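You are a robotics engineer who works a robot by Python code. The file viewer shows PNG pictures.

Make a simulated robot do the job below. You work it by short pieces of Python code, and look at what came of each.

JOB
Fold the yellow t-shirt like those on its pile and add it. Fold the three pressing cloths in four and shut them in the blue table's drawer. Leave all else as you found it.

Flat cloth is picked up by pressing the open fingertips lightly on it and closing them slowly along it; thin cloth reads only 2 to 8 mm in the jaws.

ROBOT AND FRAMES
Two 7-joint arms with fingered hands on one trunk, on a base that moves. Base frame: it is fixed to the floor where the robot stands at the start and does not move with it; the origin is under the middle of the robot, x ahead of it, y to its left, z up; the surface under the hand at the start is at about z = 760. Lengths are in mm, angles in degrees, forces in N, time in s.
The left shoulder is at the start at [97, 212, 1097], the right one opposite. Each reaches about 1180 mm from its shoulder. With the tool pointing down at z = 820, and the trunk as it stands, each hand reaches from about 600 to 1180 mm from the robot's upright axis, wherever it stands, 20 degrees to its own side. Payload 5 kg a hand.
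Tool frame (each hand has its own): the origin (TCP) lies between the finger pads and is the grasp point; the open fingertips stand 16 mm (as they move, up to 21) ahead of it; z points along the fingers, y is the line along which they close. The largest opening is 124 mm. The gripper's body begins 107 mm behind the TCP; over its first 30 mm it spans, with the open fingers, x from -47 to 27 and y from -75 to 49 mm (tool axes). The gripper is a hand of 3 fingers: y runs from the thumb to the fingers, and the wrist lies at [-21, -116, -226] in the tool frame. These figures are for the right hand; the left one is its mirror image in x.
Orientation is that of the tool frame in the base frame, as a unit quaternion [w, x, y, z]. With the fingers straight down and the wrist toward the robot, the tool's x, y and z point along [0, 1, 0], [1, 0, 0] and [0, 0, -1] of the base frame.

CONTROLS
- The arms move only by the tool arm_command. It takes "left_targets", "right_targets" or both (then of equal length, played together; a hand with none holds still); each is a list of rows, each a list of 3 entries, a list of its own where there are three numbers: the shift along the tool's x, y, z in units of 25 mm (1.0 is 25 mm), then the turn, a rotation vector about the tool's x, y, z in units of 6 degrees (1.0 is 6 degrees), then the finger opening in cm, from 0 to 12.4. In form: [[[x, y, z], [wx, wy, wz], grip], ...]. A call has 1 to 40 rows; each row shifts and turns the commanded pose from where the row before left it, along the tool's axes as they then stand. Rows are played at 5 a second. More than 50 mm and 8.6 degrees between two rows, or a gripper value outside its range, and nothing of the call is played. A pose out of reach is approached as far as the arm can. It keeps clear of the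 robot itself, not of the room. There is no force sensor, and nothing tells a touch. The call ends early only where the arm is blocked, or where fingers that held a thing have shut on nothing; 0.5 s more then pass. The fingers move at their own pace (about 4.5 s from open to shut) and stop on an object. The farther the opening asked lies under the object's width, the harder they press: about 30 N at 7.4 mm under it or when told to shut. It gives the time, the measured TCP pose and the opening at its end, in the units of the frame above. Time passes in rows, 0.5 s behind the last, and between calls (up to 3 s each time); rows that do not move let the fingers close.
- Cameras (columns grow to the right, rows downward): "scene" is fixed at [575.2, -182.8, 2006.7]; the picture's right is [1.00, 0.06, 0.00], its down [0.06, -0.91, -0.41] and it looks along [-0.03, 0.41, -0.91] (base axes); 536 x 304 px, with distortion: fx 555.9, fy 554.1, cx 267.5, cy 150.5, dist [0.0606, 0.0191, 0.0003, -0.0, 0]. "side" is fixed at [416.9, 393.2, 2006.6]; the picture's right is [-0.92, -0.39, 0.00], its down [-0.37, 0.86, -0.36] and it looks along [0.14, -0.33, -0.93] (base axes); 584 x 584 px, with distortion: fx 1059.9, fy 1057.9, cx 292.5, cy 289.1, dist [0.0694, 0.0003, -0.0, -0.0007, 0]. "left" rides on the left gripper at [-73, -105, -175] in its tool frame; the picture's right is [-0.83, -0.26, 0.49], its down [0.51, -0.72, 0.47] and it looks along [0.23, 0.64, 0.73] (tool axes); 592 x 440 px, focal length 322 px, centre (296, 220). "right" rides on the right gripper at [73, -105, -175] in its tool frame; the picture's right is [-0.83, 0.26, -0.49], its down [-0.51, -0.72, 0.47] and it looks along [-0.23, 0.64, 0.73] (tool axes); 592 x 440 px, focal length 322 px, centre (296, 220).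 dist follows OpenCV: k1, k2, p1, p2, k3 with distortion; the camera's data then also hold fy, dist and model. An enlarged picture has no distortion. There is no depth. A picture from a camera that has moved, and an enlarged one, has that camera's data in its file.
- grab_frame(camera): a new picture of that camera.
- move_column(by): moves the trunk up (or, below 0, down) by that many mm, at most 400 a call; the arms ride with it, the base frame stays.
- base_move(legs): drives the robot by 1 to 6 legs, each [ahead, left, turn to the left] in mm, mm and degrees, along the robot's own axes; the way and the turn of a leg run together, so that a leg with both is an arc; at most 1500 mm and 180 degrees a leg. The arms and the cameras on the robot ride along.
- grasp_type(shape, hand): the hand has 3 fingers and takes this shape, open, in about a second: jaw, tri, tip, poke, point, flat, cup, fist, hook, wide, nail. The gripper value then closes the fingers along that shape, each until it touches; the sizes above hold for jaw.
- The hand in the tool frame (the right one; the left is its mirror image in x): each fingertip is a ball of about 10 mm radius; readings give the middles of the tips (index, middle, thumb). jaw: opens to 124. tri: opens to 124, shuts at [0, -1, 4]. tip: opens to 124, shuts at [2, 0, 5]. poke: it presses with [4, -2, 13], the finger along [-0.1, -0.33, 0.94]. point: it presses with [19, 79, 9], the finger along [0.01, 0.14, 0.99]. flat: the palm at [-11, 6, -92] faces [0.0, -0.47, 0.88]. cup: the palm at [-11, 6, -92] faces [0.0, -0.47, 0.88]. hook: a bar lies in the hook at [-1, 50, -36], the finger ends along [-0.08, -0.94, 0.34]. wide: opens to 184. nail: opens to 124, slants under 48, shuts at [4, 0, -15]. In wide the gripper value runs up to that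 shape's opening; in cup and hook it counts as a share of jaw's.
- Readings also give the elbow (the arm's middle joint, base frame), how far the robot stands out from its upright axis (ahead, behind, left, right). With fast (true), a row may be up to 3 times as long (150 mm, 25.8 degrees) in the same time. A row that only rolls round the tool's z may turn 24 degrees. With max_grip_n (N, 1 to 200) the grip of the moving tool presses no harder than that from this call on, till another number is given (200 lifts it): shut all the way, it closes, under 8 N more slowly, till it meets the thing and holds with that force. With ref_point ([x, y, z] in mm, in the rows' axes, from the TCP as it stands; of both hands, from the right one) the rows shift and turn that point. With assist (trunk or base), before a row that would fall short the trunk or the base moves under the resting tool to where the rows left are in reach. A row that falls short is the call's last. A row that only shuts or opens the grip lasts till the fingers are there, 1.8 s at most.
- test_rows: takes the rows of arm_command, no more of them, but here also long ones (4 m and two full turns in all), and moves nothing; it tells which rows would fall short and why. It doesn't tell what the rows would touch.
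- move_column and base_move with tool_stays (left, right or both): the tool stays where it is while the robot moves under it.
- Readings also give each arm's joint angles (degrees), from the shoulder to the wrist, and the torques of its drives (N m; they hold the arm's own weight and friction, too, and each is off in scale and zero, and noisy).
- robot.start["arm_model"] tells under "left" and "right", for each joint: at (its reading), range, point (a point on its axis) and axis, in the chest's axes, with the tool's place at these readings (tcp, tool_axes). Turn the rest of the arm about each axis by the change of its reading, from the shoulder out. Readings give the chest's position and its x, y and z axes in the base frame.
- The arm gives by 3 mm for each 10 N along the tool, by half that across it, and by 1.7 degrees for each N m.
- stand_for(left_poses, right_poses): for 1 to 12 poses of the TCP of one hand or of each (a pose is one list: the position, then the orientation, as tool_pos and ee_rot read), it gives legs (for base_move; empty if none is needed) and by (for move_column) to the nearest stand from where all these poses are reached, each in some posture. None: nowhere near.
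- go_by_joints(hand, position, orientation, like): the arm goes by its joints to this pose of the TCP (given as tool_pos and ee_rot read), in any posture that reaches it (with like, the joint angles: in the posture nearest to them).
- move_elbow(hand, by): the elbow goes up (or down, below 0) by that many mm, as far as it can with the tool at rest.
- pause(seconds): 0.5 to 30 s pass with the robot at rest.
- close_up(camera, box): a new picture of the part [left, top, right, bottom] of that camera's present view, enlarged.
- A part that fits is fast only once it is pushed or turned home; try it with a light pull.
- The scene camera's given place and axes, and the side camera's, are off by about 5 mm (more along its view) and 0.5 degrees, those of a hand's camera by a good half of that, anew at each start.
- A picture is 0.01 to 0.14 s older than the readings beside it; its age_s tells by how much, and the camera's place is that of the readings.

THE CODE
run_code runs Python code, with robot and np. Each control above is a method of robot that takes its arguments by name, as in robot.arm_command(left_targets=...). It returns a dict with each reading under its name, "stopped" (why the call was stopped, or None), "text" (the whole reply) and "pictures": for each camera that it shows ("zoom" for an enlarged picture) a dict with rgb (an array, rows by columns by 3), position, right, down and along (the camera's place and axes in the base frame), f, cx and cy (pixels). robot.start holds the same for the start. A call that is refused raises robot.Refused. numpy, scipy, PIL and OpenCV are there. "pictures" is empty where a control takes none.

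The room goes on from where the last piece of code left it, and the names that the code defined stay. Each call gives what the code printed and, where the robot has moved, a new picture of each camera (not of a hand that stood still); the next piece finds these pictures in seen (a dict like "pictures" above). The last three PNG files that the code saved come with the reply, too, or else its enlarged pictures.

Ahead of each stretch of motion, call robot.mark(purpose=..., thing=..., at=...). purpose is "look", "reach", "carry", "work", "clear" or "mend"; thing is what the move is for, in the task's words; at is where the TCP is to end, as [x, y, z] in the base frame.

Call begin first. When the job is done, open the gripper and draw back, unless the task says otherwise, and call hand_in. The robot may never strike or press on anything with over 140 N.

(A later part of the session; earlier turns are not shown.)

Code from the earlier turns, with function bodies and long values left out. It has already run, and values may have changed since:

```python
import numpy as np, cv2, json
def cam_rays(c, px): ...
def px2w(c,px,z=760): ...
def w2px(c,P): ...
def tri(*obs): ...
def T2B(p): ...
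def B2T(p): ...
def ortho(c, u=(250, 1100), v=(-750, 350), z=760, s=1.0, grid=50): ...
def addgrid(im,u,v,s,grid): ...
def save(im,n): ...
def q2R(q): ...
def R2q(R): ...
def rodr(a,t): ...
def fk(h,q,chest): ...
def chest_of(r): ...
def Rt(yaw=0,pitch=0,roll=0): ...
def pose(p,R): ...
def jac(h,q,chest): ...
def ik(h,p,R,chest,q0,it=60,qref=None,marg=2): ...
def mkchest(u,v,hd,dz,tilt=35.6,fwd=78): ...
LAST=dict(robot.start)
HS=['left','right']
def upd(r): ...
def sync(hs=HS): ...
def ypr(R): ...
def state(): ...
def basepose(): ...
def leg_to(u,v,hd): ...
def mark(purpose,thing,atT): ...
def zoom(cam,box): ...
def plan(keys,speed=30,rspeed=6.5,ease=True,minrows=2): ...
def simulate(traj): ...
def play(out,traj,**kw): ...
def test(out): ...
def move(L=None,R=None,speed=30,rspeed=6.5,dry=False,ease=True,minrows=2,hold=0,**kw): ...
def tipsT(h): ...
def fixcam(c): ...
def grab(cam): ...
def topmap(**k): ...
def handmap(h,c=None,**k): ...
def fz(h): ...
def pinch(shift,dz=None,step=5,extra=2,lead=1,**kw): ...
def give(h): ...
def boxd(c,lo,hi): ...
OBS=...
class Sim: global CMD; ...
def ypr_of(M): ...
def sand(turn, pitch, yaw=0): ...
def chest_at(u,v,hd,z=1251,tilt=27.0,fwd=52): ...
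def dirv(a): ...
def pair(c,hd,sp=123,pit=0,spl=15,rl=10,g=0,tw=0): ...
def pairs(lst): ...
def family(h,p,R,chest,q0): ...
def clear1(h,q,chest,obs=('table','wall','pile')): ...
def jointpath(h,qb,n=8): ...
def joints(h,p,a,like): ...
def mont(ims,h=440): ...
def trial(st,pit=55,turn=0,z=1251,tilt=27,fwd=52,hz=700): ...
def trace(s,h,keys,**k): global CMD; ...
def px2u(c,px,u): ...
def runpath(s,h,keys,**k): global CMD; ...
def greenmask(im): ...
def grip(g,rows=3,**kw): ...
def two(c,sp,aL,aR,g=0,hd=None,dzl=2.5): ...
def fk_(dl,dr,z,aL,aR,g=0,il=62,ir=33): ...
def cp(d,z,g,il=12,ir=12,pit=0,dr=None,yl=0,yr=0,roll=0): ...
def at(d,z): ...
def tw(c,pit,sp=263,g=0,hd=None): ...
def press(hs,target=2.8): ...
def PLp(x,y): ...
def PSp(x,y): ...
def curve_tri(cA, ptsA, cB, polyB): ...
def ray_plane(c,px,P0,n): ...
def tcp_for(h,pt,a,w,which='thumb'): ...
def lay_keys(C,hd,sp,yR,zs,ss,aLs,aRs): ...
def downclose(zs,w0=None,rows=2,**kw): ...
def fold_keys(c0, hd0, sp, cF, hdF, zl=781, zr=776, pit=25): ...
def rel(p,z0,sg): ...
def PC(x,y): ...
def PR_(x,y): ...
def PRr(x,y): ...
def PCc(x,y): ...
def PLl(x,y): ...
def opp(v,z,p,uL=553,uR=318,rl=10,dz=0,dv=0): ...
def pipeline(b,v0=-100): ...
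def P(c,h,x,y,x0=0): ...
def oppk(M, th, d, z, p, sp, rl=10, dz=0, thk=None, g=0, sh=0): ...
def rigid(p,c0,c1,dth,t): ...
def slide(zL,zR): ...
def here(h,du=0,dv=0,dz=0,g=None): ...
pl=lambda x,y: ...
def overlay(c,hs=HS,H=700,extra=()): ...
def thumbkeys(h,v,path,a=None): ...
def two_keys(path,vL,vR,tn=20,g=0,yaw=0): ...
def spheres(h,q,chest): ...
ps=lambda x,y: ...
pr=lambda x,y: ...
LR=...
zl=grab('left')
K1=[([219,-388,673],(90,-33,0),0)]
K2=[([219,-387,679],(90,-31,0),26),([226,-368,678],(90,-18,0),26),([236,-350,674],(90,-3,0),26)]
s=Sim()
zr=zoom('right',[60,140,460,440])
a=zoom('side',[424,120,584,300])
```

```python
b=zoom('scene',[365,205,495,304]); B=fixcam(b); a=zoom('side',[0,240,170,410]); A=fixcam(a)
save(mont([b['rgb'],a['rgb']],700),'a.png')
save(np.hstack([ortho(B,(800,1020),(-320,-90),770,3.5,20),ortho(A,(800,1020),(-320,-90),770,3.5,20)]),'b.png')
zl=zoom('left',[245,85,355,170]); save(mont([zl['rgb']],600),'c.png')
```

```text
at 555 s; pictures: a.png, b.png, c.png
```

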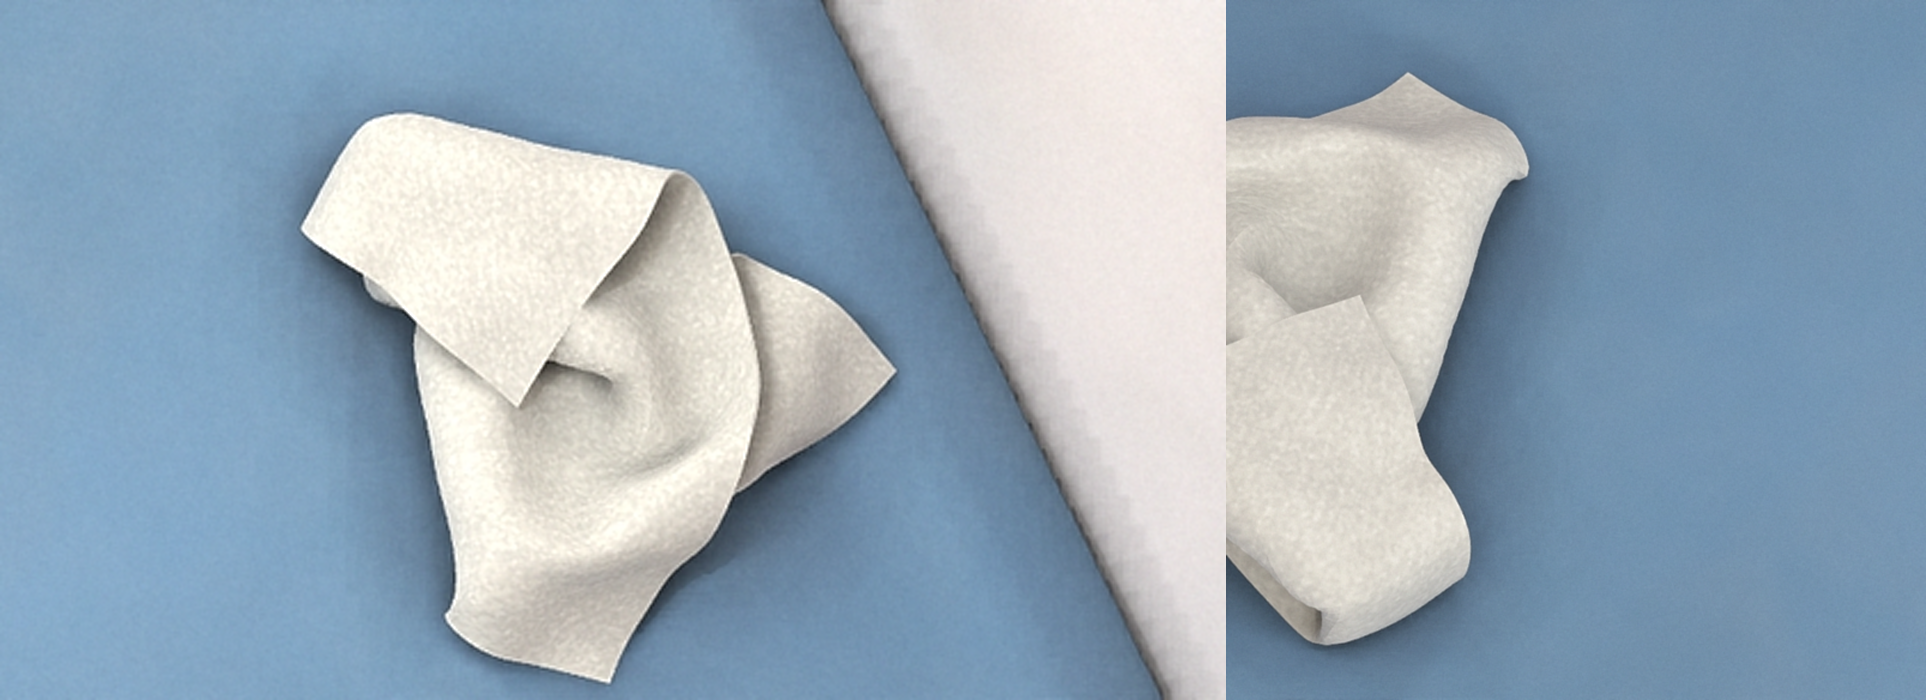

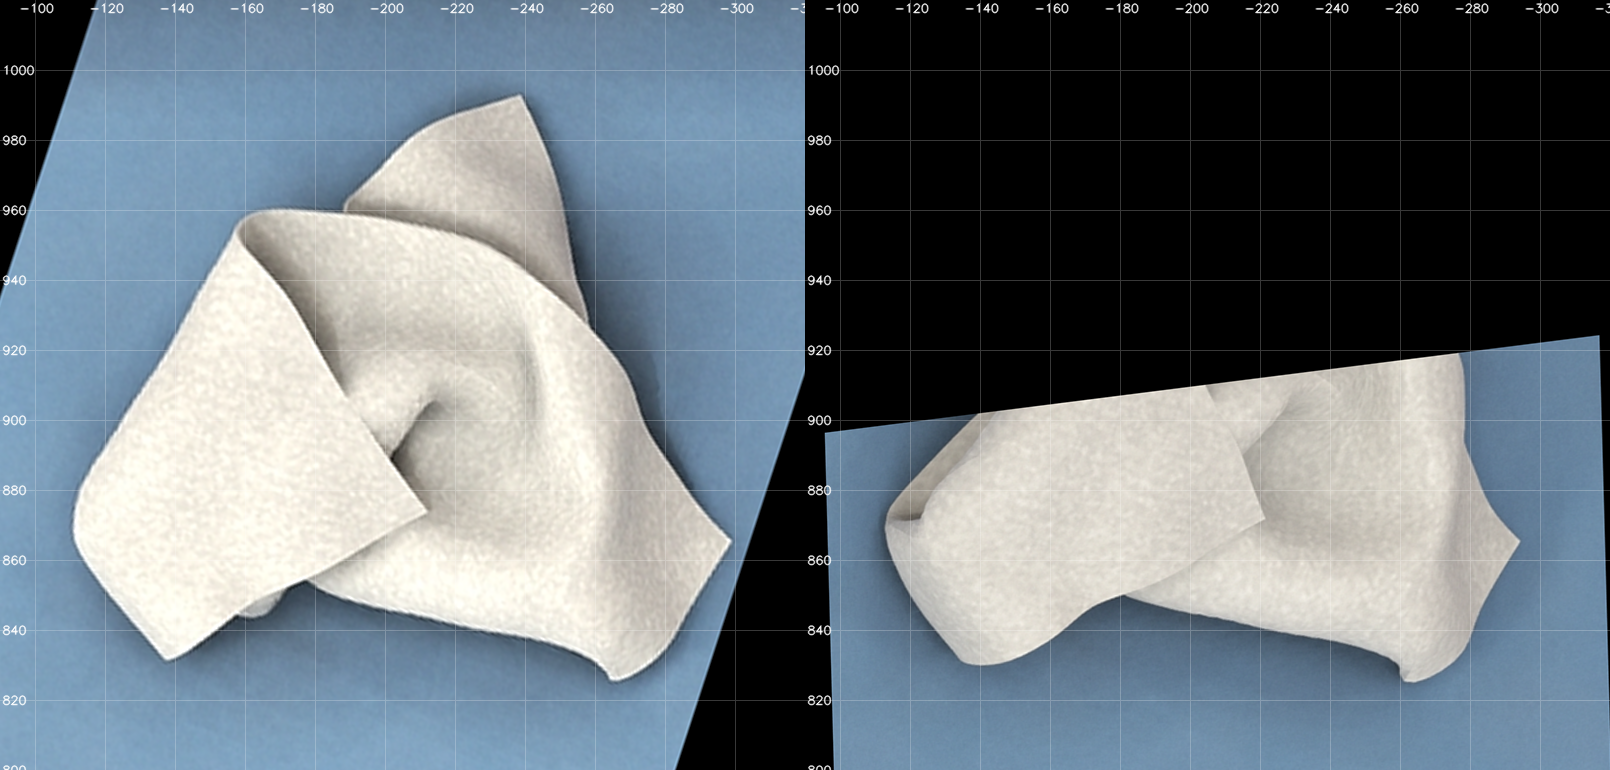

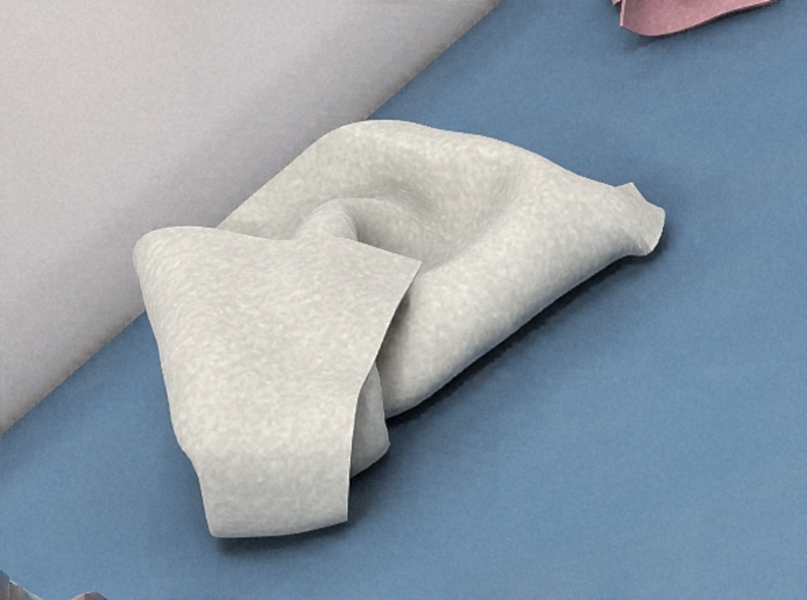

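```python
w1=int(b['rgb'].shape[1]*700/b['rgb'].shape[0]); print(w1)
pc=lambda x,y:(B,P(b,700,x,y)); ps=lambda x,y:(A,P(a,700,x,y,w1)); pl=lambda x,y:(zl,P(zl,600,x,y))
for n,o in [('W1',[pc(517,406),ps(1360,296),pl(420,261)]),('W3',[pc(610,682),ps(1408,73),pl(631,183)]),('knob',[pc(445,617),ps(1527,175),pl(650,253)]),('flapL',[pc(302,229),ps(1466,574),pl(347,520)]),('hollow',[pc(610,382),ps(1250,268),pl(352,208)])]:
    X,e=tri(*o); print(n,B2T(X),e,' two-cam',B2T(tri(*o[:2])[0]))
print(curve_tri(B,[P(b,700,*p) for p in [(480,376),(440,343),(415,322)]],zl,[P(zl,600,*p) for p in [(420,261),(395,310),(375,360),(358,395),(352,440)]]))
print(curve_tri(B,[P(b,700,*p) for p in [(548,361),(580,310),(625,255),(670,175)]],zl,[P(zl,600,*p) for p in [(420,261),(350,240),(290,240),(220,229),(150,231)]]))
print(curve_tri(B,[P(b,700,*p) for p in [(635,630),(670,580),(720,520),(750,440)]],zl,[P(zl,600,*p) for p in [(631,183),(590,180),(520,150),(430,128),(370,120),(300,150)]]))
```

```text
1226
W1 [ 864.9 -214.3  796.9] [1.5, 2.8, 1.6]  two-cam [ 867.5 -214.5  788.1]
W3 [ 866.6 -297.8  766.3] [1.2, 2.4, 1.5]  two-cam [ 868.8 -298.3  759. ]
knob [ 826.  -263.9  768.7] [1.3, 2.1, 1.1]  two-cam [ 827.8 -264.5  761.4]
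flapL [ 831.5 -136.6  770.5] [1.6, 1.9, 1.0]  two-cam [ 832.8 -136.9  764. ]
hollow [ 892.7 -217.8  809.9] [2.1, 3.5, 2.0]  two-cam [ 896.2 -218.1  799.1]
[(array([ 857.6, -203.9,  798.8]), [0.0, 0.0]), (array([ 849.9, -190.6,  799.5]), [0.0, 0.0]), (array([ 845.4, -182. ,  798.7]), [0.0, 0.0])]
[(array([ 876.4, -207.4,  808.6]), [0.1, 0.1]), (array([ 889.8, -197.1,  815.9]), [0.0, 0.0]), (array([ 907.1, -187. ,  824.8]), [0.1, 0.1]), (array([ 926.3, -171.4,  833.6]), [1.9, 1.9])]
[(array([ 877.3, -287.7,  778.2]), [0.1, 0.1]), (array([ 889. , -278.5,  792.3]), [0.1, 0.1]), (array([ 906.8, -267.9,  804.9]), [0.2, 0.2]), (array([ 921.5, -249.9,  816.9]), [0.2, 0.2])]
at 555 s; pictures: none, as the robot has not moved
```

```python
def settle(s,h,p,a,q):
    s.q[h],e,_=ik(h,T2B(p),Rt(*a),s.chest,np.array(q,float),it=200); s.cmd[h]=[T2B(p),Rt(*a),0]
    if e>1: print('  settle err',h,e)
def pipe2(b,v0=20,UL=582,UR=342):
    s=Sim(); s.rebase(chest_at(*b))
    l,r=opp(v0+85,1105,0,UL,UR); settle(s,'left',l[0],l[1],[93,26,-36,76,86,-98,-30]); settle(s,'right',r[0],r[1],[131,39,-97,115,115,-51,-39])
    KL,KR=pairs([opp(v0+v,z,p,UL,UR) for v,z,p in [(70,1055,0),(34,1022,2),(-30,985,4),(-96,950,6),(-148,920,8),(-186,898,8)]])
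    s.move(L=KL,R=KR,name='drag')
    M=((UL+UR)/2,v0)
    K2L,K2R=pairs([oppk(M,0,d,z,p,244,dz=2) for d,z,p in [(-170,886,8),(-136,878,9),(-98,862,12),(-58,832,17),(-33,803,22),(-17,788,25)]])
    s.move(L=K2L,R=K2R,name='over')
    vc=v0-73
    s.move(L=[([UL,v0+25,800],(-90,15,-8),30),([540,v0+45,850],(-70,12,-8),30)],R=[([UR,v0+25,796],(90,-15,-8),30),([310,v0,850],(70,0,-5),30)],name='release')
    s.move(L=[([370,vc+100,850],sand(12,28,-20),50),([272,vc+45,765],sand(20,48),50),([325,vc+42,775],sand(20,48),50)],R=[([275,vc-25,830],sand(-12,28,20),50),([272,vc-58,762],sand(-20,48),50),([325,vc-58,770],sand(-20,48),50)],name='edge')
    KL,KR=two_keys([(336,812,42,0),(372,850,27,1),(438,866,6,2),(503,848,-14,3),(545,816,-26,3),(565,795,-30,3),(598,805,-18,3)],vc+42,vc-58)
    s.move(L=KL,R=KR,name='fold2')
    return s
for b,v0 in [((-310,120,-14),-30),((-320,150,-15),0),((-300,170,-18),-20)]:
    print('=====',b,v0); s=pipe2(b,v0)
```

```text
===== (-310, 120, -14) -30
drag 14 rows | 
     left err 0.5 lim (np.float64(7.0), 4) q [105.  -8. -39.   9.  82. -74. -67.] elb [ 240.  112. 1167.]
     right err 0.2 lim (np.float64(39.0), 4) q [ 118.   50. -104.   99.  111.  -54.  -67.] elb [ -51. -516. 1240.]
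over 9 rows | l-table:29(mcp,8)
     left err 0.3 lim (np.float64(10.0), 4) q [ 81.  13. -29.  39.  92. -75. -73.] elb [216. 297. 988.]
     right err 0.2 lim (np.float64(30.0), 3) q [ 118.   26. -117.  100.   83.  -48.  -28.] elb [  94. -385. 1237.]
release 7 rows | l-table:36(mcp,0)
     left err 0.0 lim (np.float64(37.0), 2) q [ 71.  27. -34.  78.  75. -66. -31.] elb [173. 427. 952.]
     right err 0.0 lim (np.float64(31.0), 3) q [ 116.   40. -110.  110.   89.  -34.  -19.] elb [  15. -469. 1225.]
edge 17 rows | l-table:56(mcp,16), r-table:56(mcp,16), r-dfront:29(wrist,14), r-dleft:39(wrist,14), L-R:43(cam/cam,15)
     left err 0.2 lim (np.float64(13.0), 2) q [ 13.  -7. -20. 112. -55. -20.  56.] elb [-284.  259.  774.]
     right err 0.2 lim (np.float64(22.0), 4) q [ 28.  39. -29. 109. -28.  -5.  75.] elb [-326. -389.  859.]
fold2 18 rows | l-table:56(mcp,0), r-table:54(mcp,0), r-dfront:57(wrist,0), L-R:41(cam/cam,9)
     left err 0.3 lim (np.float64(18.0), 2) q [ 71.  -4.  -5.  65.   9. -84.  31.] elb [148. 187. 925.]
     right err 0.2 lim (np.float64(28.0), 4) q [101.  16. -84.  42.  92. -57.  16.] elb [ 120. -310. 1116.]
===== (-320, 150, -15) 0
drag 14 rows | 
     left err 4.6 lim (np.float64(7.0), 4) q [104.  -6. -39.  10.  82. -74. -67.] elb [ 235.  145. 1163.]
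     right err 0.2 lim (np.float64(41.0), 1) q [ 118.   47. -104.   96.  112.  -54.  -68.] elb [ -55. -480. 1238.]
over 9 rows | l-table:29(mcp,8)
     left err 4.9 lim (np.float64(12.0), 4) q [ 82.  13. -29.  37.  93. -75. -75.] elb [215. 320. 997.]
     right err 0.2 lim (np.float64(30.0), 3) q [ 118.   24. -117.   98.   84.  -48.  -30.] elb [  85. -349. 1236.]
release 7 rows | l-table:36(mcp,0)
     left err 0.0 lim (np.float64(38.0), 4) q [ 72.  28. -34.  77.  76. -66. -32.] elb [170. 455. 958.]
     right err 0.0 lim (np.float64(32.0), 3) q [ 116.   38. -110.  107.   91.  -34.  -21.] elb [   8. -433. 1224.]
edge 17 rows | l-table:56(mcp,16), r-table:56(mcp,16), r-dfront:29(wrist,14), r-dleft:39(wrist,14), L-R:43(cam/cam,15)
     left err 0.2 lim (np.float64(14.0), 2) q [ 15.  -6. -19. 112. -55. -21.  58.] elb [-280.  295.  771.]
     right err 0.2 lim (np.float64(24.0), 4) q [ 31.  38. -31. 107. -23.  -4.  71.] elb [-327. -358.  857.]
fold2 18 rows | l-table:56(mcp,0), r-table:54(mcp,0), r-dfront:57(wrist,0), L-R:41(cam/cam,9)
     left err 0.3 lim (np.float64(20.0), 2) q [ 72.  -2.  -5.  63.  10. -84.  31.] elb [148. 221. 930.]
     right err 0.2 lim (np.float64(16.0), 4) q [101.  12. -83.  36.  93. -58.  13.] elb [ 118. -256. 1117.]
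===== (-300, 170, -18) -20
drag 14 rows | 
     left err 0.1 lim (np.float64(16.0), 6) q [ 99.  -2. -39.  22.  80. -73. -59.] elb [ 260.  169. 1125.]
     right err 0.2 lim (np.float64(40.0), 4) q [ 117.   48. -103.   96.  113.  -56.  -72.] elb [ -69. -474. 1235.]
over 9 rows | l-table:29(mcp,8), l-bluecloth:56(fore,8)
     left err 0.2 lim (np.float64(22.0), 2) q [ 77.  15. -28.  46.  91. -72. -69.] elb [226. 339. 969.]
     right err 0.2 lim (np.float64(31.0), 3) q [ 118.   26. -116.  100.   84.  -49.  -33.] elb [  70. -359. 1233.]
release 7 rows | l-table:36(mcp,0)
     left err 0.0 lim (np.float64(40.0), 2) q [ 69.  30. -33.  82.  73. -65. -27.] elb [193. 462. 947.]
     right err 0.0 lim (np.float64(32.0), 3) q [ 115.   39. -109.  108.   94.  -36.  -27.] elb [ -13. -437. 1219.]
edge 17 rows | l-table:56(mcp,16), r-table:56(mcp,16), r-dfront:29(wrist,14), r-dleft:39(wrist,14), L-R:43(cam/cam,16)
     left err 0.2 lim (np.float64(14.0), 2) q [ 14.  -7. -21. 111. -65. -24.  66.] elb [-259.  306.  773.]
     right err 0.2 lim (np.float64(25.0), 4) q [ 32.  40. -32. 106.  -8.  -1.  57.] elb [-332. -353.  869.]
fold2 18 rows | l-table:56(mcp,0), r-table:54(mcp,0), r-dfront:57(wrist,0), L-R:41(cam/cam,9)
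     left err 0.1 lim (np.float64(16.0), 2) q [ 70.  -5.  -1.  67.   5. -85.  31.] elb [153. 203. 917.]
     right err 0.2 lim (np.float64(17.0), 4) q [100.  12. -80.  36.  92. -59.  10.] elb [ 116. -256. 1112.]
at 555 s; pictures: none, as the robot has not moved
```

```python
F=(-110,70,-21); Lb=(-290,150,-17)
OUT=[([234,-346,730],(88,-3,0),30),([232,-330,820],(72,-3,0),30),([300,-220,930],(42,0,10),30),([370,-130,1000],(20,0,25),30)]
s=Sim(); s.move(R=OUT,name='out'); s.rebase(chest_at(*F)); print([(B2T(s.cmd[h][0]).round(),ypr(s.cmd[h][1])) for h in HS],[s.elbow(h) if False else B2T(fk(h,s.q[h],s.chest)[2][3]).round() for h in HS])
PL_=[([790,-200,880],(-15,4,-4),46),([862,-280,820],(-5,0,0),46)]
s.move(L=PL_,name='reach'); s.move(L=[([862,-280,780],(-5,0,0),46)],name='down')
s.move(L=[([850,-250,950],(-10,0,-5),0),([780,-130,1200],(-20,15,-15),0),([750,-100,1270],(-20,25,-20),0)],name='lift')
s.rebase(chest_at(*Lb)); print([(B2T(s.cmd[h][0]).round(),ypr(s.cmd[h][1])) for h in HS])
```

```text
out 17 rows | r-table:57(hand,0), r-dleft:51(hand,0)
     right err 0.2 lim (np.float64(41.0), 4) q [ 90.  48. -59. 100.  87. -61.  20.] elb [ -80. -486. 1106.]
[(array([686., -87., 929.]), array([-41.1,  10.1,  -8. ])), (array([ 553., -295.,  999.]), array([11.3, -0.1, 25. ]))] [array([369., 371., 927.]), array([  54., -578., 1105.])]
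reach 11 rows | l-bluecloth:50(elbow,2), r-wall:42(elbow,0)
     left err 0.1 lim (np.float64(21.0), 2) q [ 89.  -2. -39.  39.   8. -67.  45.] elb [ 424.   53. 1043.]
down 3 rows | l-table:47(mcp,2), r-wall:42(elbow,0)
     left err 0.3 lim (np.float64(20.0), 2) q [ 88.  -3. -39.  34.   7. -62.  46.] elb [ 418.   45. 1039.]
lift 20 rows | r-wall:42(elbow,0)
     left err 0.1 lim (np.float64(21.0), 2) q [ 86.  20. -17. 105.  26. -91.  40.] elb [ 465.  244. 1037.]
[(array([ 580.,   40., 1270.]), array([-16.,  25., -20.])), (array([ 397., -168.,  999.]), array([15.3, -0.1, 25. ]))]
at 555 s; pictures: none, as the robot has not moved
```

```python
OUT=[([234,-346,730],(88,-3,0),30),([232,-330,820],(72,-3,0),30),([300,-210,930],(42,0,10),30),([380,-100,1000],(20,0,25),30)]
mark('clear','green pressing cloth',OUT[-1][0])
move(R=OUT,speed=[20,30,36,36]); state()
a=zoom('side',[444,140,584,280]); save(ortho(fixcam(a),(130,340),(-540,-330),652,3.5,20),'a.png')
```

```text
left T [469.7  95.6 930.7] ypr [-32.4  10.1  -8. ] err [-0.3  0.6  0.7] w 59.1 elb [ 87.1 500.1 928. ] tipz [923.8 920.2 910. ]
    q [ 63.1  32.2 -27.5 105.7  41.7 -72.7  19.4] tq [37.9 10.6 15.8  8.4 -0.1  1.8  0.2]
right T [ 379.5  -99.2 1000.3] ypr [20.1 -0.3 25. ] err [-0.5  0.8  0.3] w 29.7 elb [ -59.  -470.5 1102.8] tipz [989.9 978.6 985.8]
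    q [ 91.3  44.9 -60.2  99.5  84.7 -61.4  22.5] tq [42.3  6.3 18.   3.7  0.5  1.8  0.1]
at 559 s; pictures: scene, right, side, a.png
```

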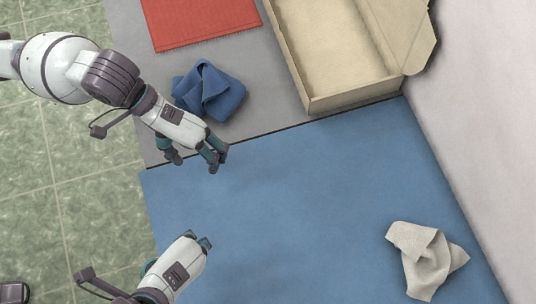

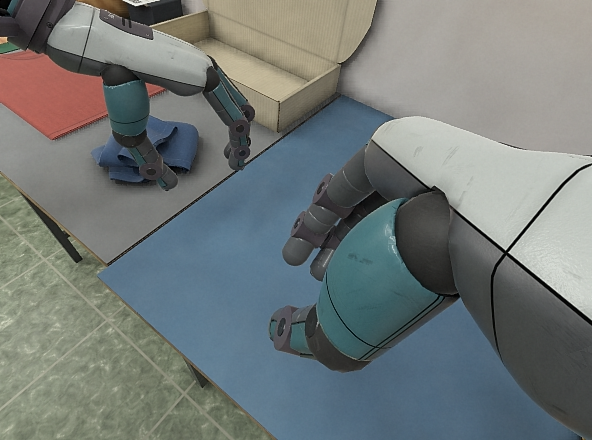

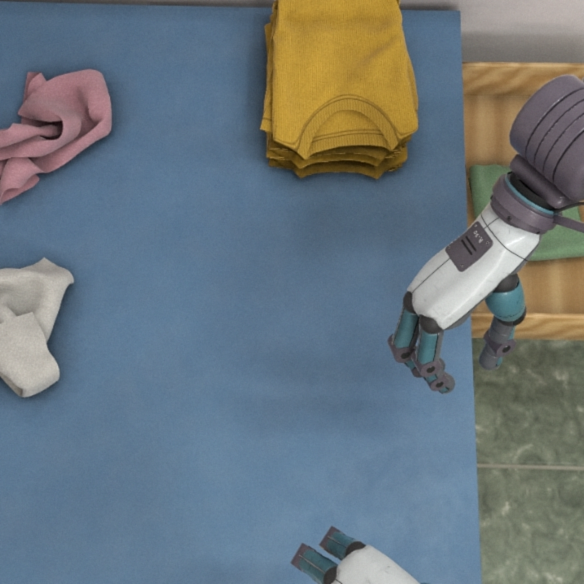

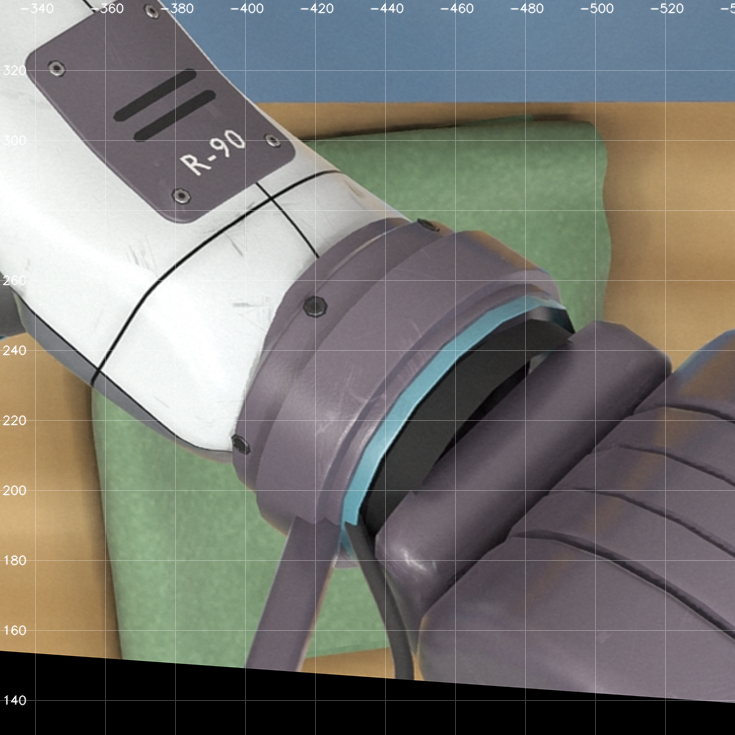

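```python
mark('reach','white pressing cloth',[864,-282,780])
r=robot.base_move(legs=[leg_to(*F)]); upd(r); sync(); print(r['stopped'], basepose())
PL_=[([790,-200,885],(-15,4,-4),46),([862,-282,826],(-5,0,0),46)]
s=Sim(); s.move(L=PL_,name='reach')
move(L=PL_,speed=[32,24]); state()
save(handmap('left',half=100,s=3,z=768),'a.png')
a=zoom('side',[444,140,584,280]); save(mont([a['rgb']],700),'b.png')
```

```text
None [-109.7   71.9  -21.1]
reach 12 rows | l-bluecloth:51(elbow,2), r-wall:54(elbow,0), L-R:44(cam/hand,6)
     left err 0.0 lim (np.float64(21.0), 2) q [ 89.  -2. -39.  38.   8. -67.  45.] elb [ 425.   52. 1048.]
left T [ 862.  -281.7  825.2] ypr [-5.   0.   0.2] err [ 0.   0.3 -0.8] w 45.9 elb [ 425.1   51.5 1047.8] tipz [810.1 810.1 812. ]
    q [ 89.3  -1.9 -38.6  38.5   7.6 -66.7  44.8] tq [56.8 -1.1  8.  10.4 -0.7  1.   0.2]
right T [ 567.9 -264.9  999.8] ypr [11.5 -0.2 25. ] err [ 0.5 -0.2 -0.4] w 29.7 elb [  77.1 -565.6 1103. ] tipz [989.4 978.2 985.2]
    q [ 91.1  44.9 -60.2  99.6  84.6 -61.2  22.4] tq [42.3  6.7 18.6  3.8  0.6  1.7  0.1]
at 564 s; pictures: scene, right, left, side, a.png, b.png
```

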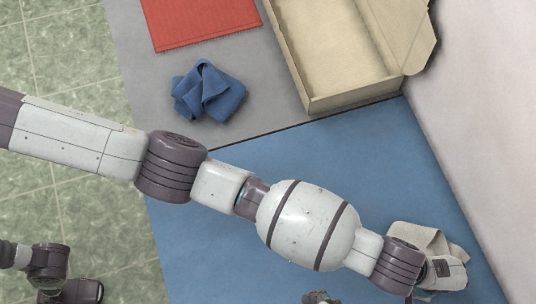

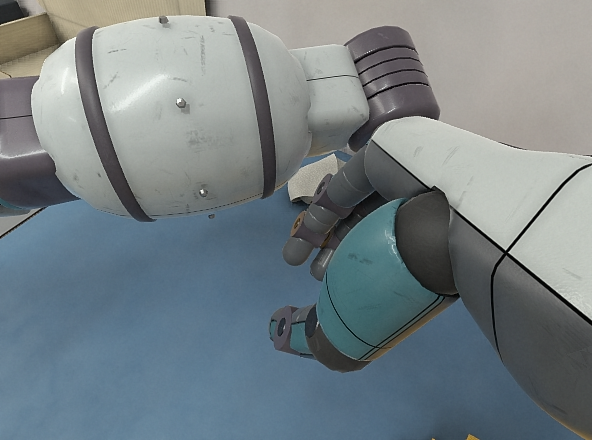

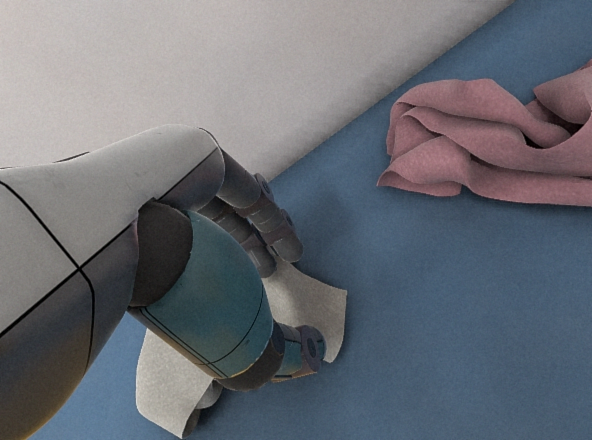

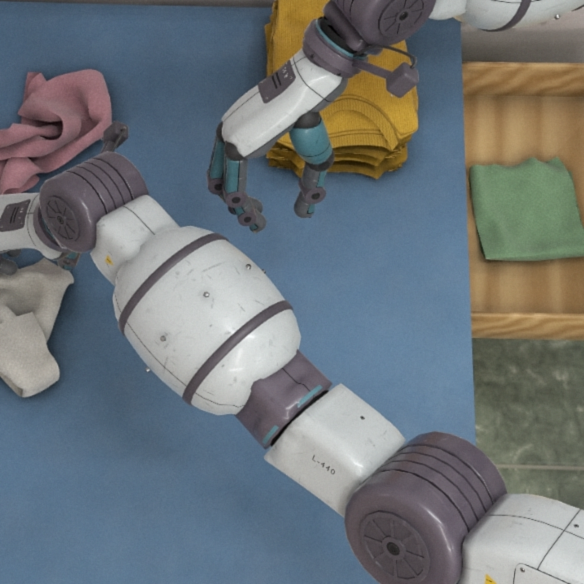

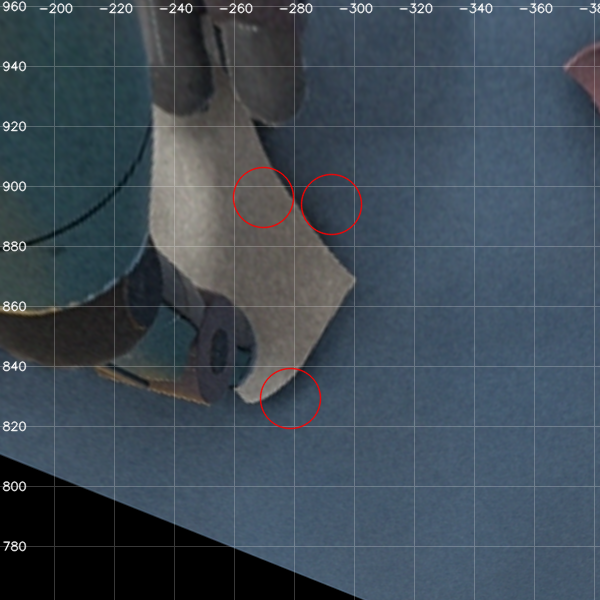

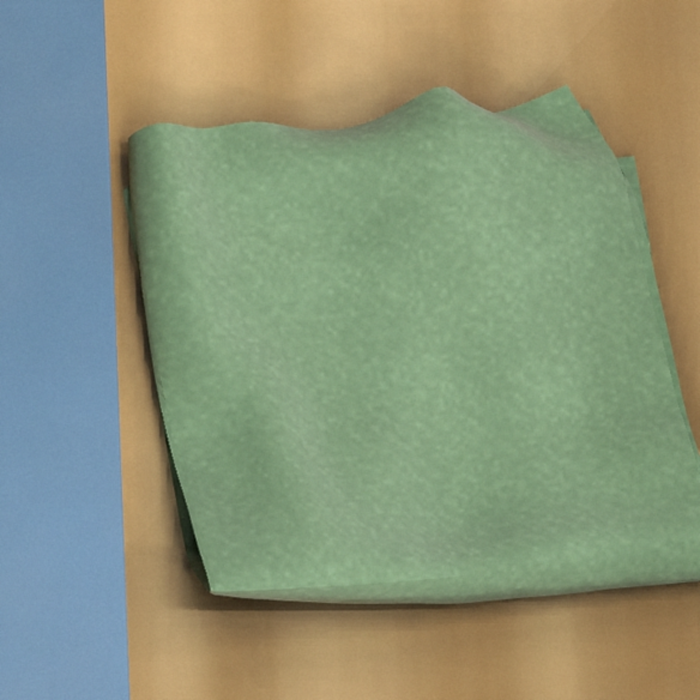

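```python
move(L=[([865,-283,790],(-5,0,0),52),([865,-283,779],(-5,0,0),52)],speed=[16,6],hold=1); press(['left'],target=1.8); state()
zl=zoom('left',[220,200,420,400]); save(mont([zl['rgb']],500),'a.png')
```

```text
give {'left': 3.8}
left T [ 865.5 -283.9  782.8] ypr [-5.   0.5  0.1] err [ 0.5 -0.9  3.8] w 51.9 elb [ 429.5   46.4 1063. ] tipz [768.1 769.1 768.2]
    q [ 91.9  -1.6 -51.9  30.8  17.3 -59.3  49.9] tq [48.  -0.7  7.   7.8  0.   0.2  0.2]
right T [ 567.1 -264.7 1000.1] ypr [11.5 -0.1 24.9] err [-0.3  0.1 -0.1] w 29.7 elb [  77.5 -565.7 1104. ] tipz [989.8 978.5 985.5]
    q [ 91.1  44.9 -60.2  99.5  84.6 -61.1  22.4] tq [43.   5.6 17.9  4.1  0.6  1.6  0.1]
at 566 s; pictures: scene, left, side, a.png
```

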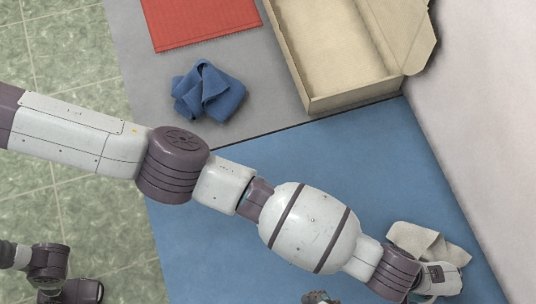

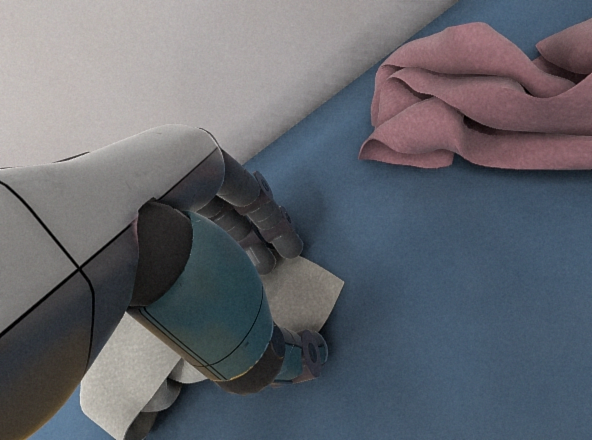

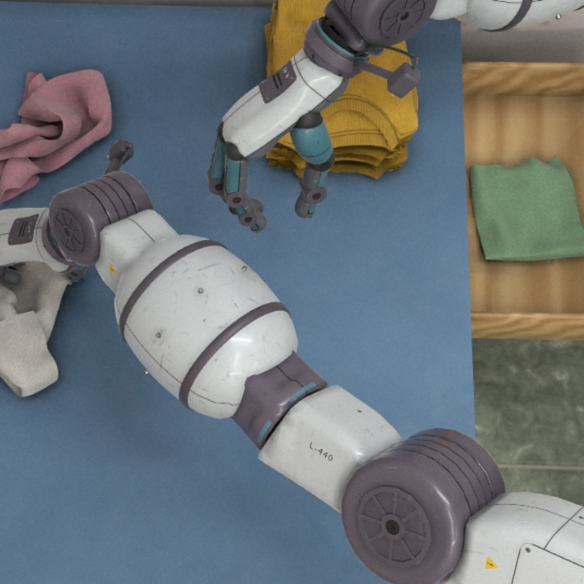

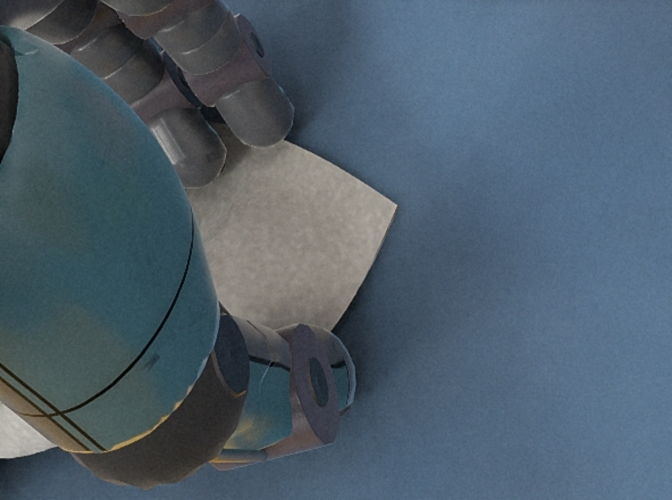

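```python
downclose({'left':780.5},rows=3,max_grip_n=20); print(np.array(LAST['left_fingertips']),LAST['left_width'])
zl=zoom('left',[220,200,420,400]); save(mont([zl['rgb']],500),'a.png')
```

```text
[[ -3.5   6.1   5.5]
 [ 15.8   3.9   5. ]
 [  1.3 -12.6   4.6]] 0.0
at 569 s; pictures: scene, left, side, a.png
```

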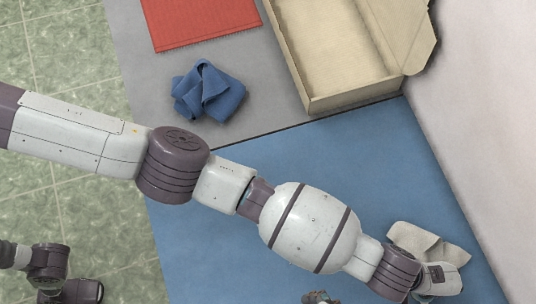

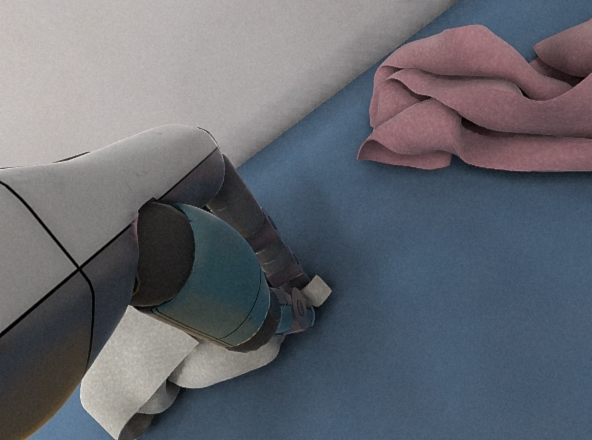

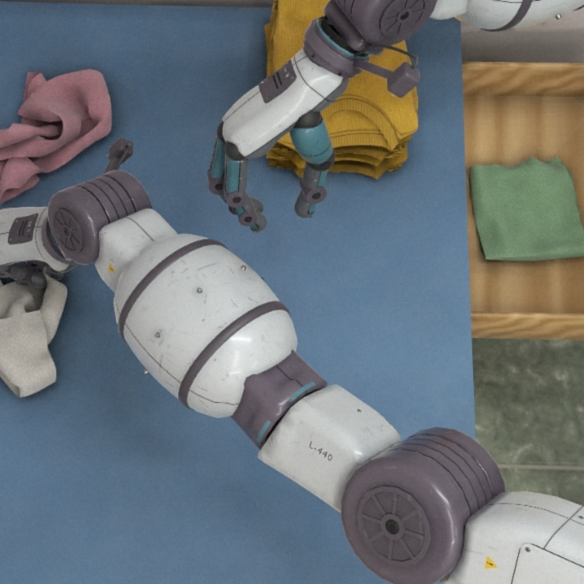

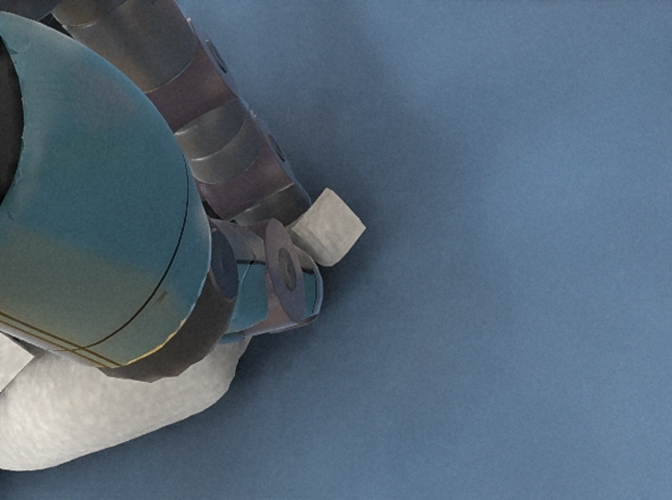

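```python
LF=[([862,-268,860],(-6,0,-2),0),([850,-215,1000],(-12,4,-8),0),([790,-130,1200],(-20,15,-15),0),([760,-100,1270],(-20,22,-20),0)]
s=Sim(); s.move(L=LF,name='lift',speed=[20,30,32,28])
mark('carry','white pressing cloth',[590,40,1270])
move(L=LF,speed=[20,30,32,28]); state(); print(np.array(LAST['left_fingertips']))
```

```text
lift 21 rows | l-table:55(mcp,0), r-wall:54(elbow,0)
     left err 0.1 lim (np.float64(22.0), 2) q [ 92.  31. -30. 102.  37. -85.  49.] elb [ 481.  316. 1097.]
left T [ 761.  -100.  1269.3] ypr [-20.1  21.7 -20. ] err [ 1.   0.  -0.7] w 0.0 elb [ 482.8  314.7 1095.9] tipz [1257.8 1250.5 1250.5]
    q [ 92.3  30.6 -29.4 101.8  37.1 -85.4  48.5] tq [47.2  5.8 15.2  5.3 -0.7  1.9  0.2]
right T [ 567.9 -264.9  999.8] ypr [11.5 -0.2 25. ] err [ 0.5 -0.2 -0.4] w 29.7 elb [  77.3 -565.8 1103.2] tipz [989.4 978.2 985.2]
    q [ 91.3  45.  -60.1  99.6  84.6 -61.3  22.5] tq [43.2  5.9 17.6  4.3  0.4  1.7  0.1]
[[ -3.5   6.1   5.5]
 [ 14.9   1.9   5. ]
 [  1.3 -12.6   4.6]]
at 574 s; pictures: scene, left, side
```

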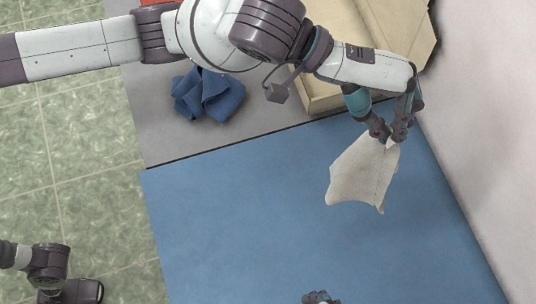

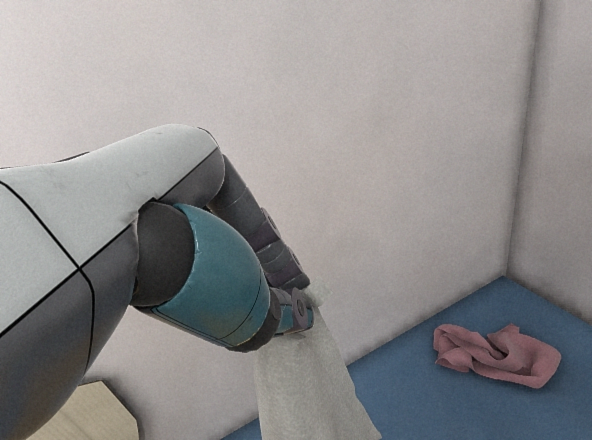

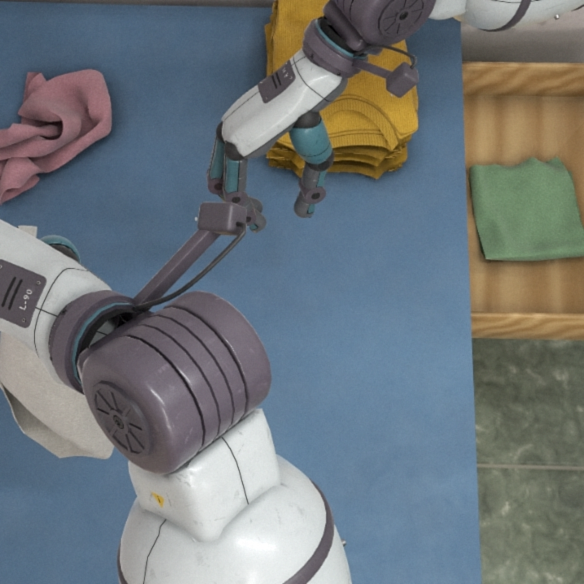

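```python
PINKL=zoom('left',[420,300,580,410]); PINKS=zoom('side',[0,50,160,210]); save(mont([PINKL['rgb'],PINKS['rgb']],640),'c.png')
r=robot.base_move(legs=[leg_to(*Lb)]); upd(r); sync(); print(r['stopped'], basepose()); state()
b=zoom('scene',[230,40,420,200]); B=fixcam(b); zr=grab('right'); save(mont([b['rgb'],zr['rgb']],560),'a.png')
```

```text
None [-288.8  144.2  -16.7]
left T [ 592.4   41.8 1269.2] ypr [-16.   21.8 -19.9] err [0. 0. 0.] w 0.0 elb [ 283.7  434.9 1095.9] tipz [1257.7 1251.2 1250.3]
    q [ 92.3  30.6 -29.3 101.8  37.2 -85.5  48.5] tq [46.1  5.3 14.4  5.4 -0.8  2.1  0.2]
right T [ 412.4 -137.   999.7] ypr [15.7 -0.3 25. ] err [0. 0. 0.] w 29.7 elb [ -53.9 -473.6 1103. ] tipz [989.3 978.  985.1]
    q [ 91.3  45.  -60.1  99.6  84.6 -61.3  22.5] tq [42.6  6.3 17.2  4.4  0.5  1.8  0.1]
at 581 s; pictures: scene, right, left, side, c.png, a.png
```

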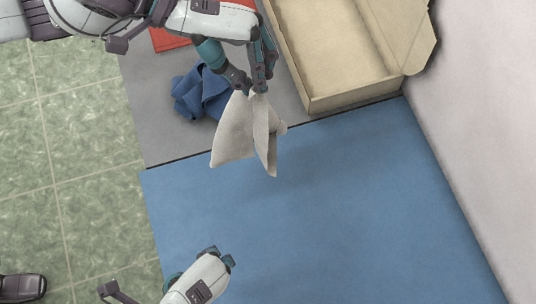

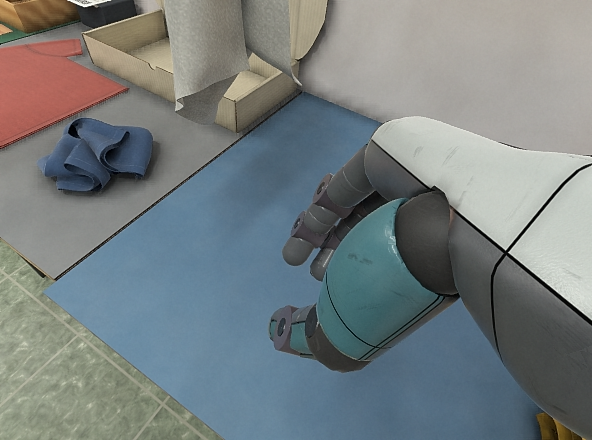

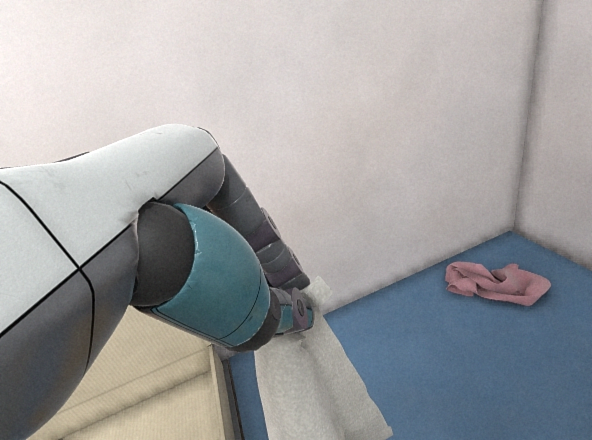

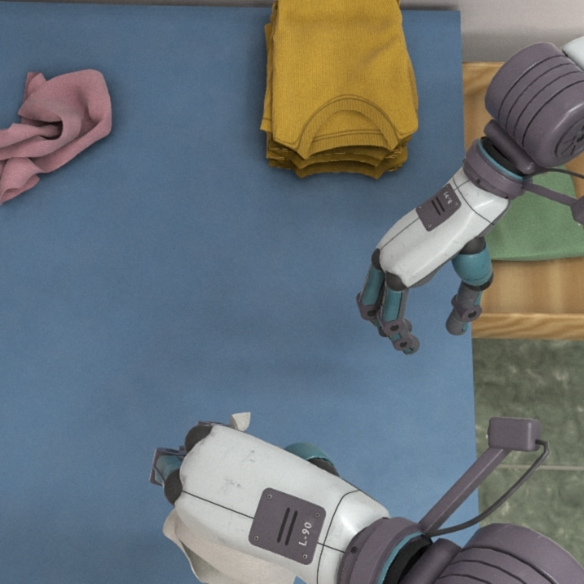

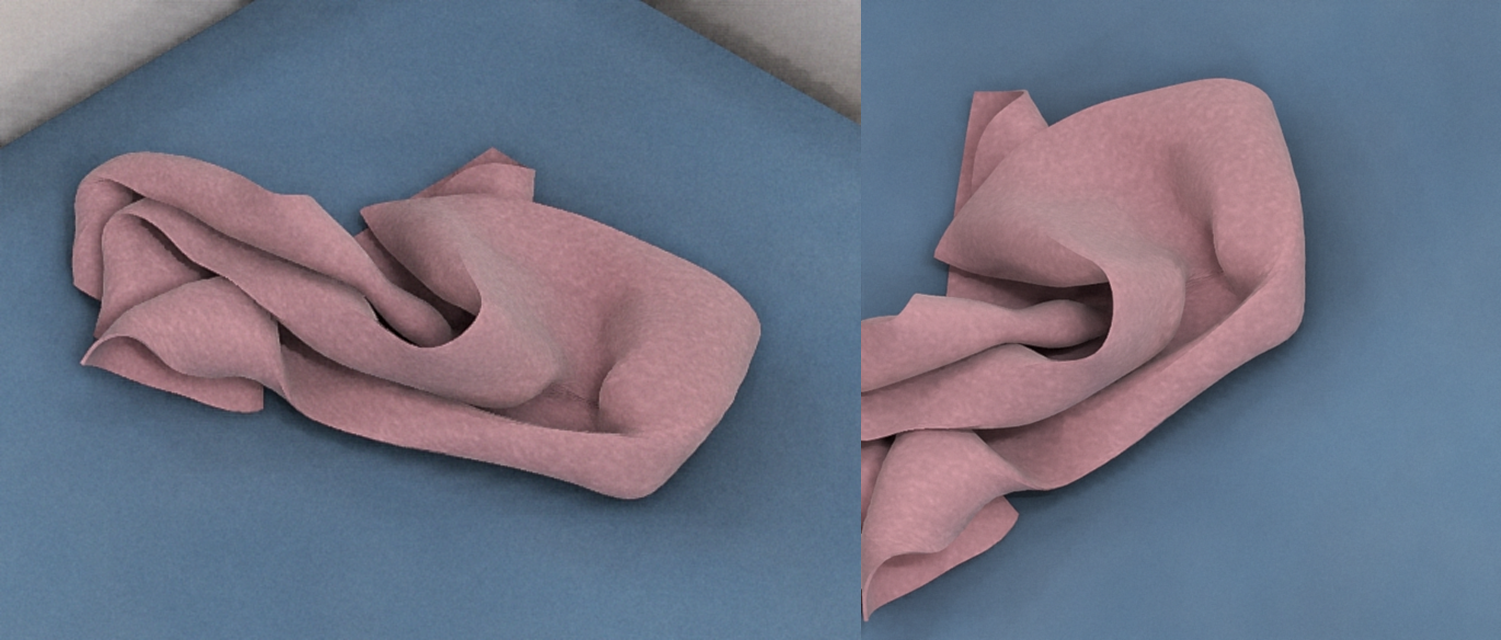

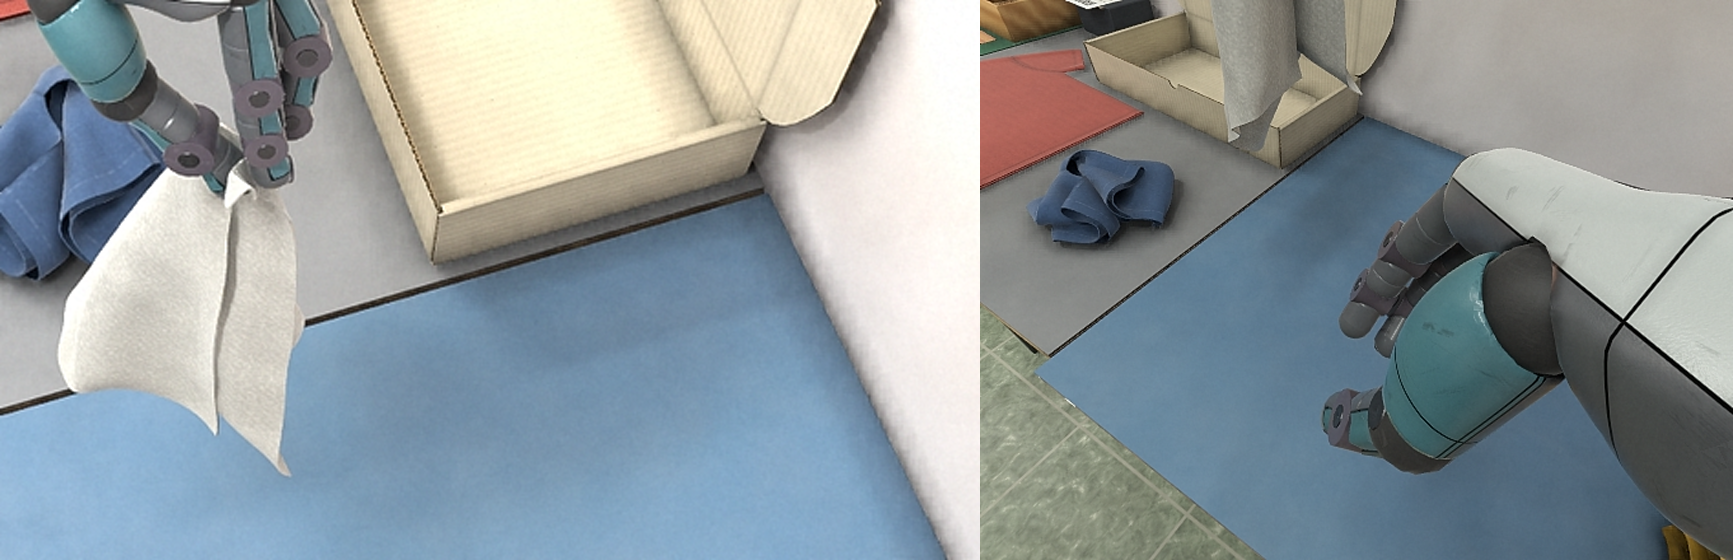

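```python
b=zoom('scene',[190,80,330,190]); B=fixcam(b); zr=zoom('right',[150,0,330,135]); save(mont([b['rgb'],zr['rgb']],640),'a.png')
zl=zoom('left',[230,300,430,440]); a=zoom('side',[140,440,330,584]); A=fixcam(a); save(mont([zl['rgb'],a['rgb']],500),'b.png')
```

```text
at 585 s; pictures: a.png, b.png
```

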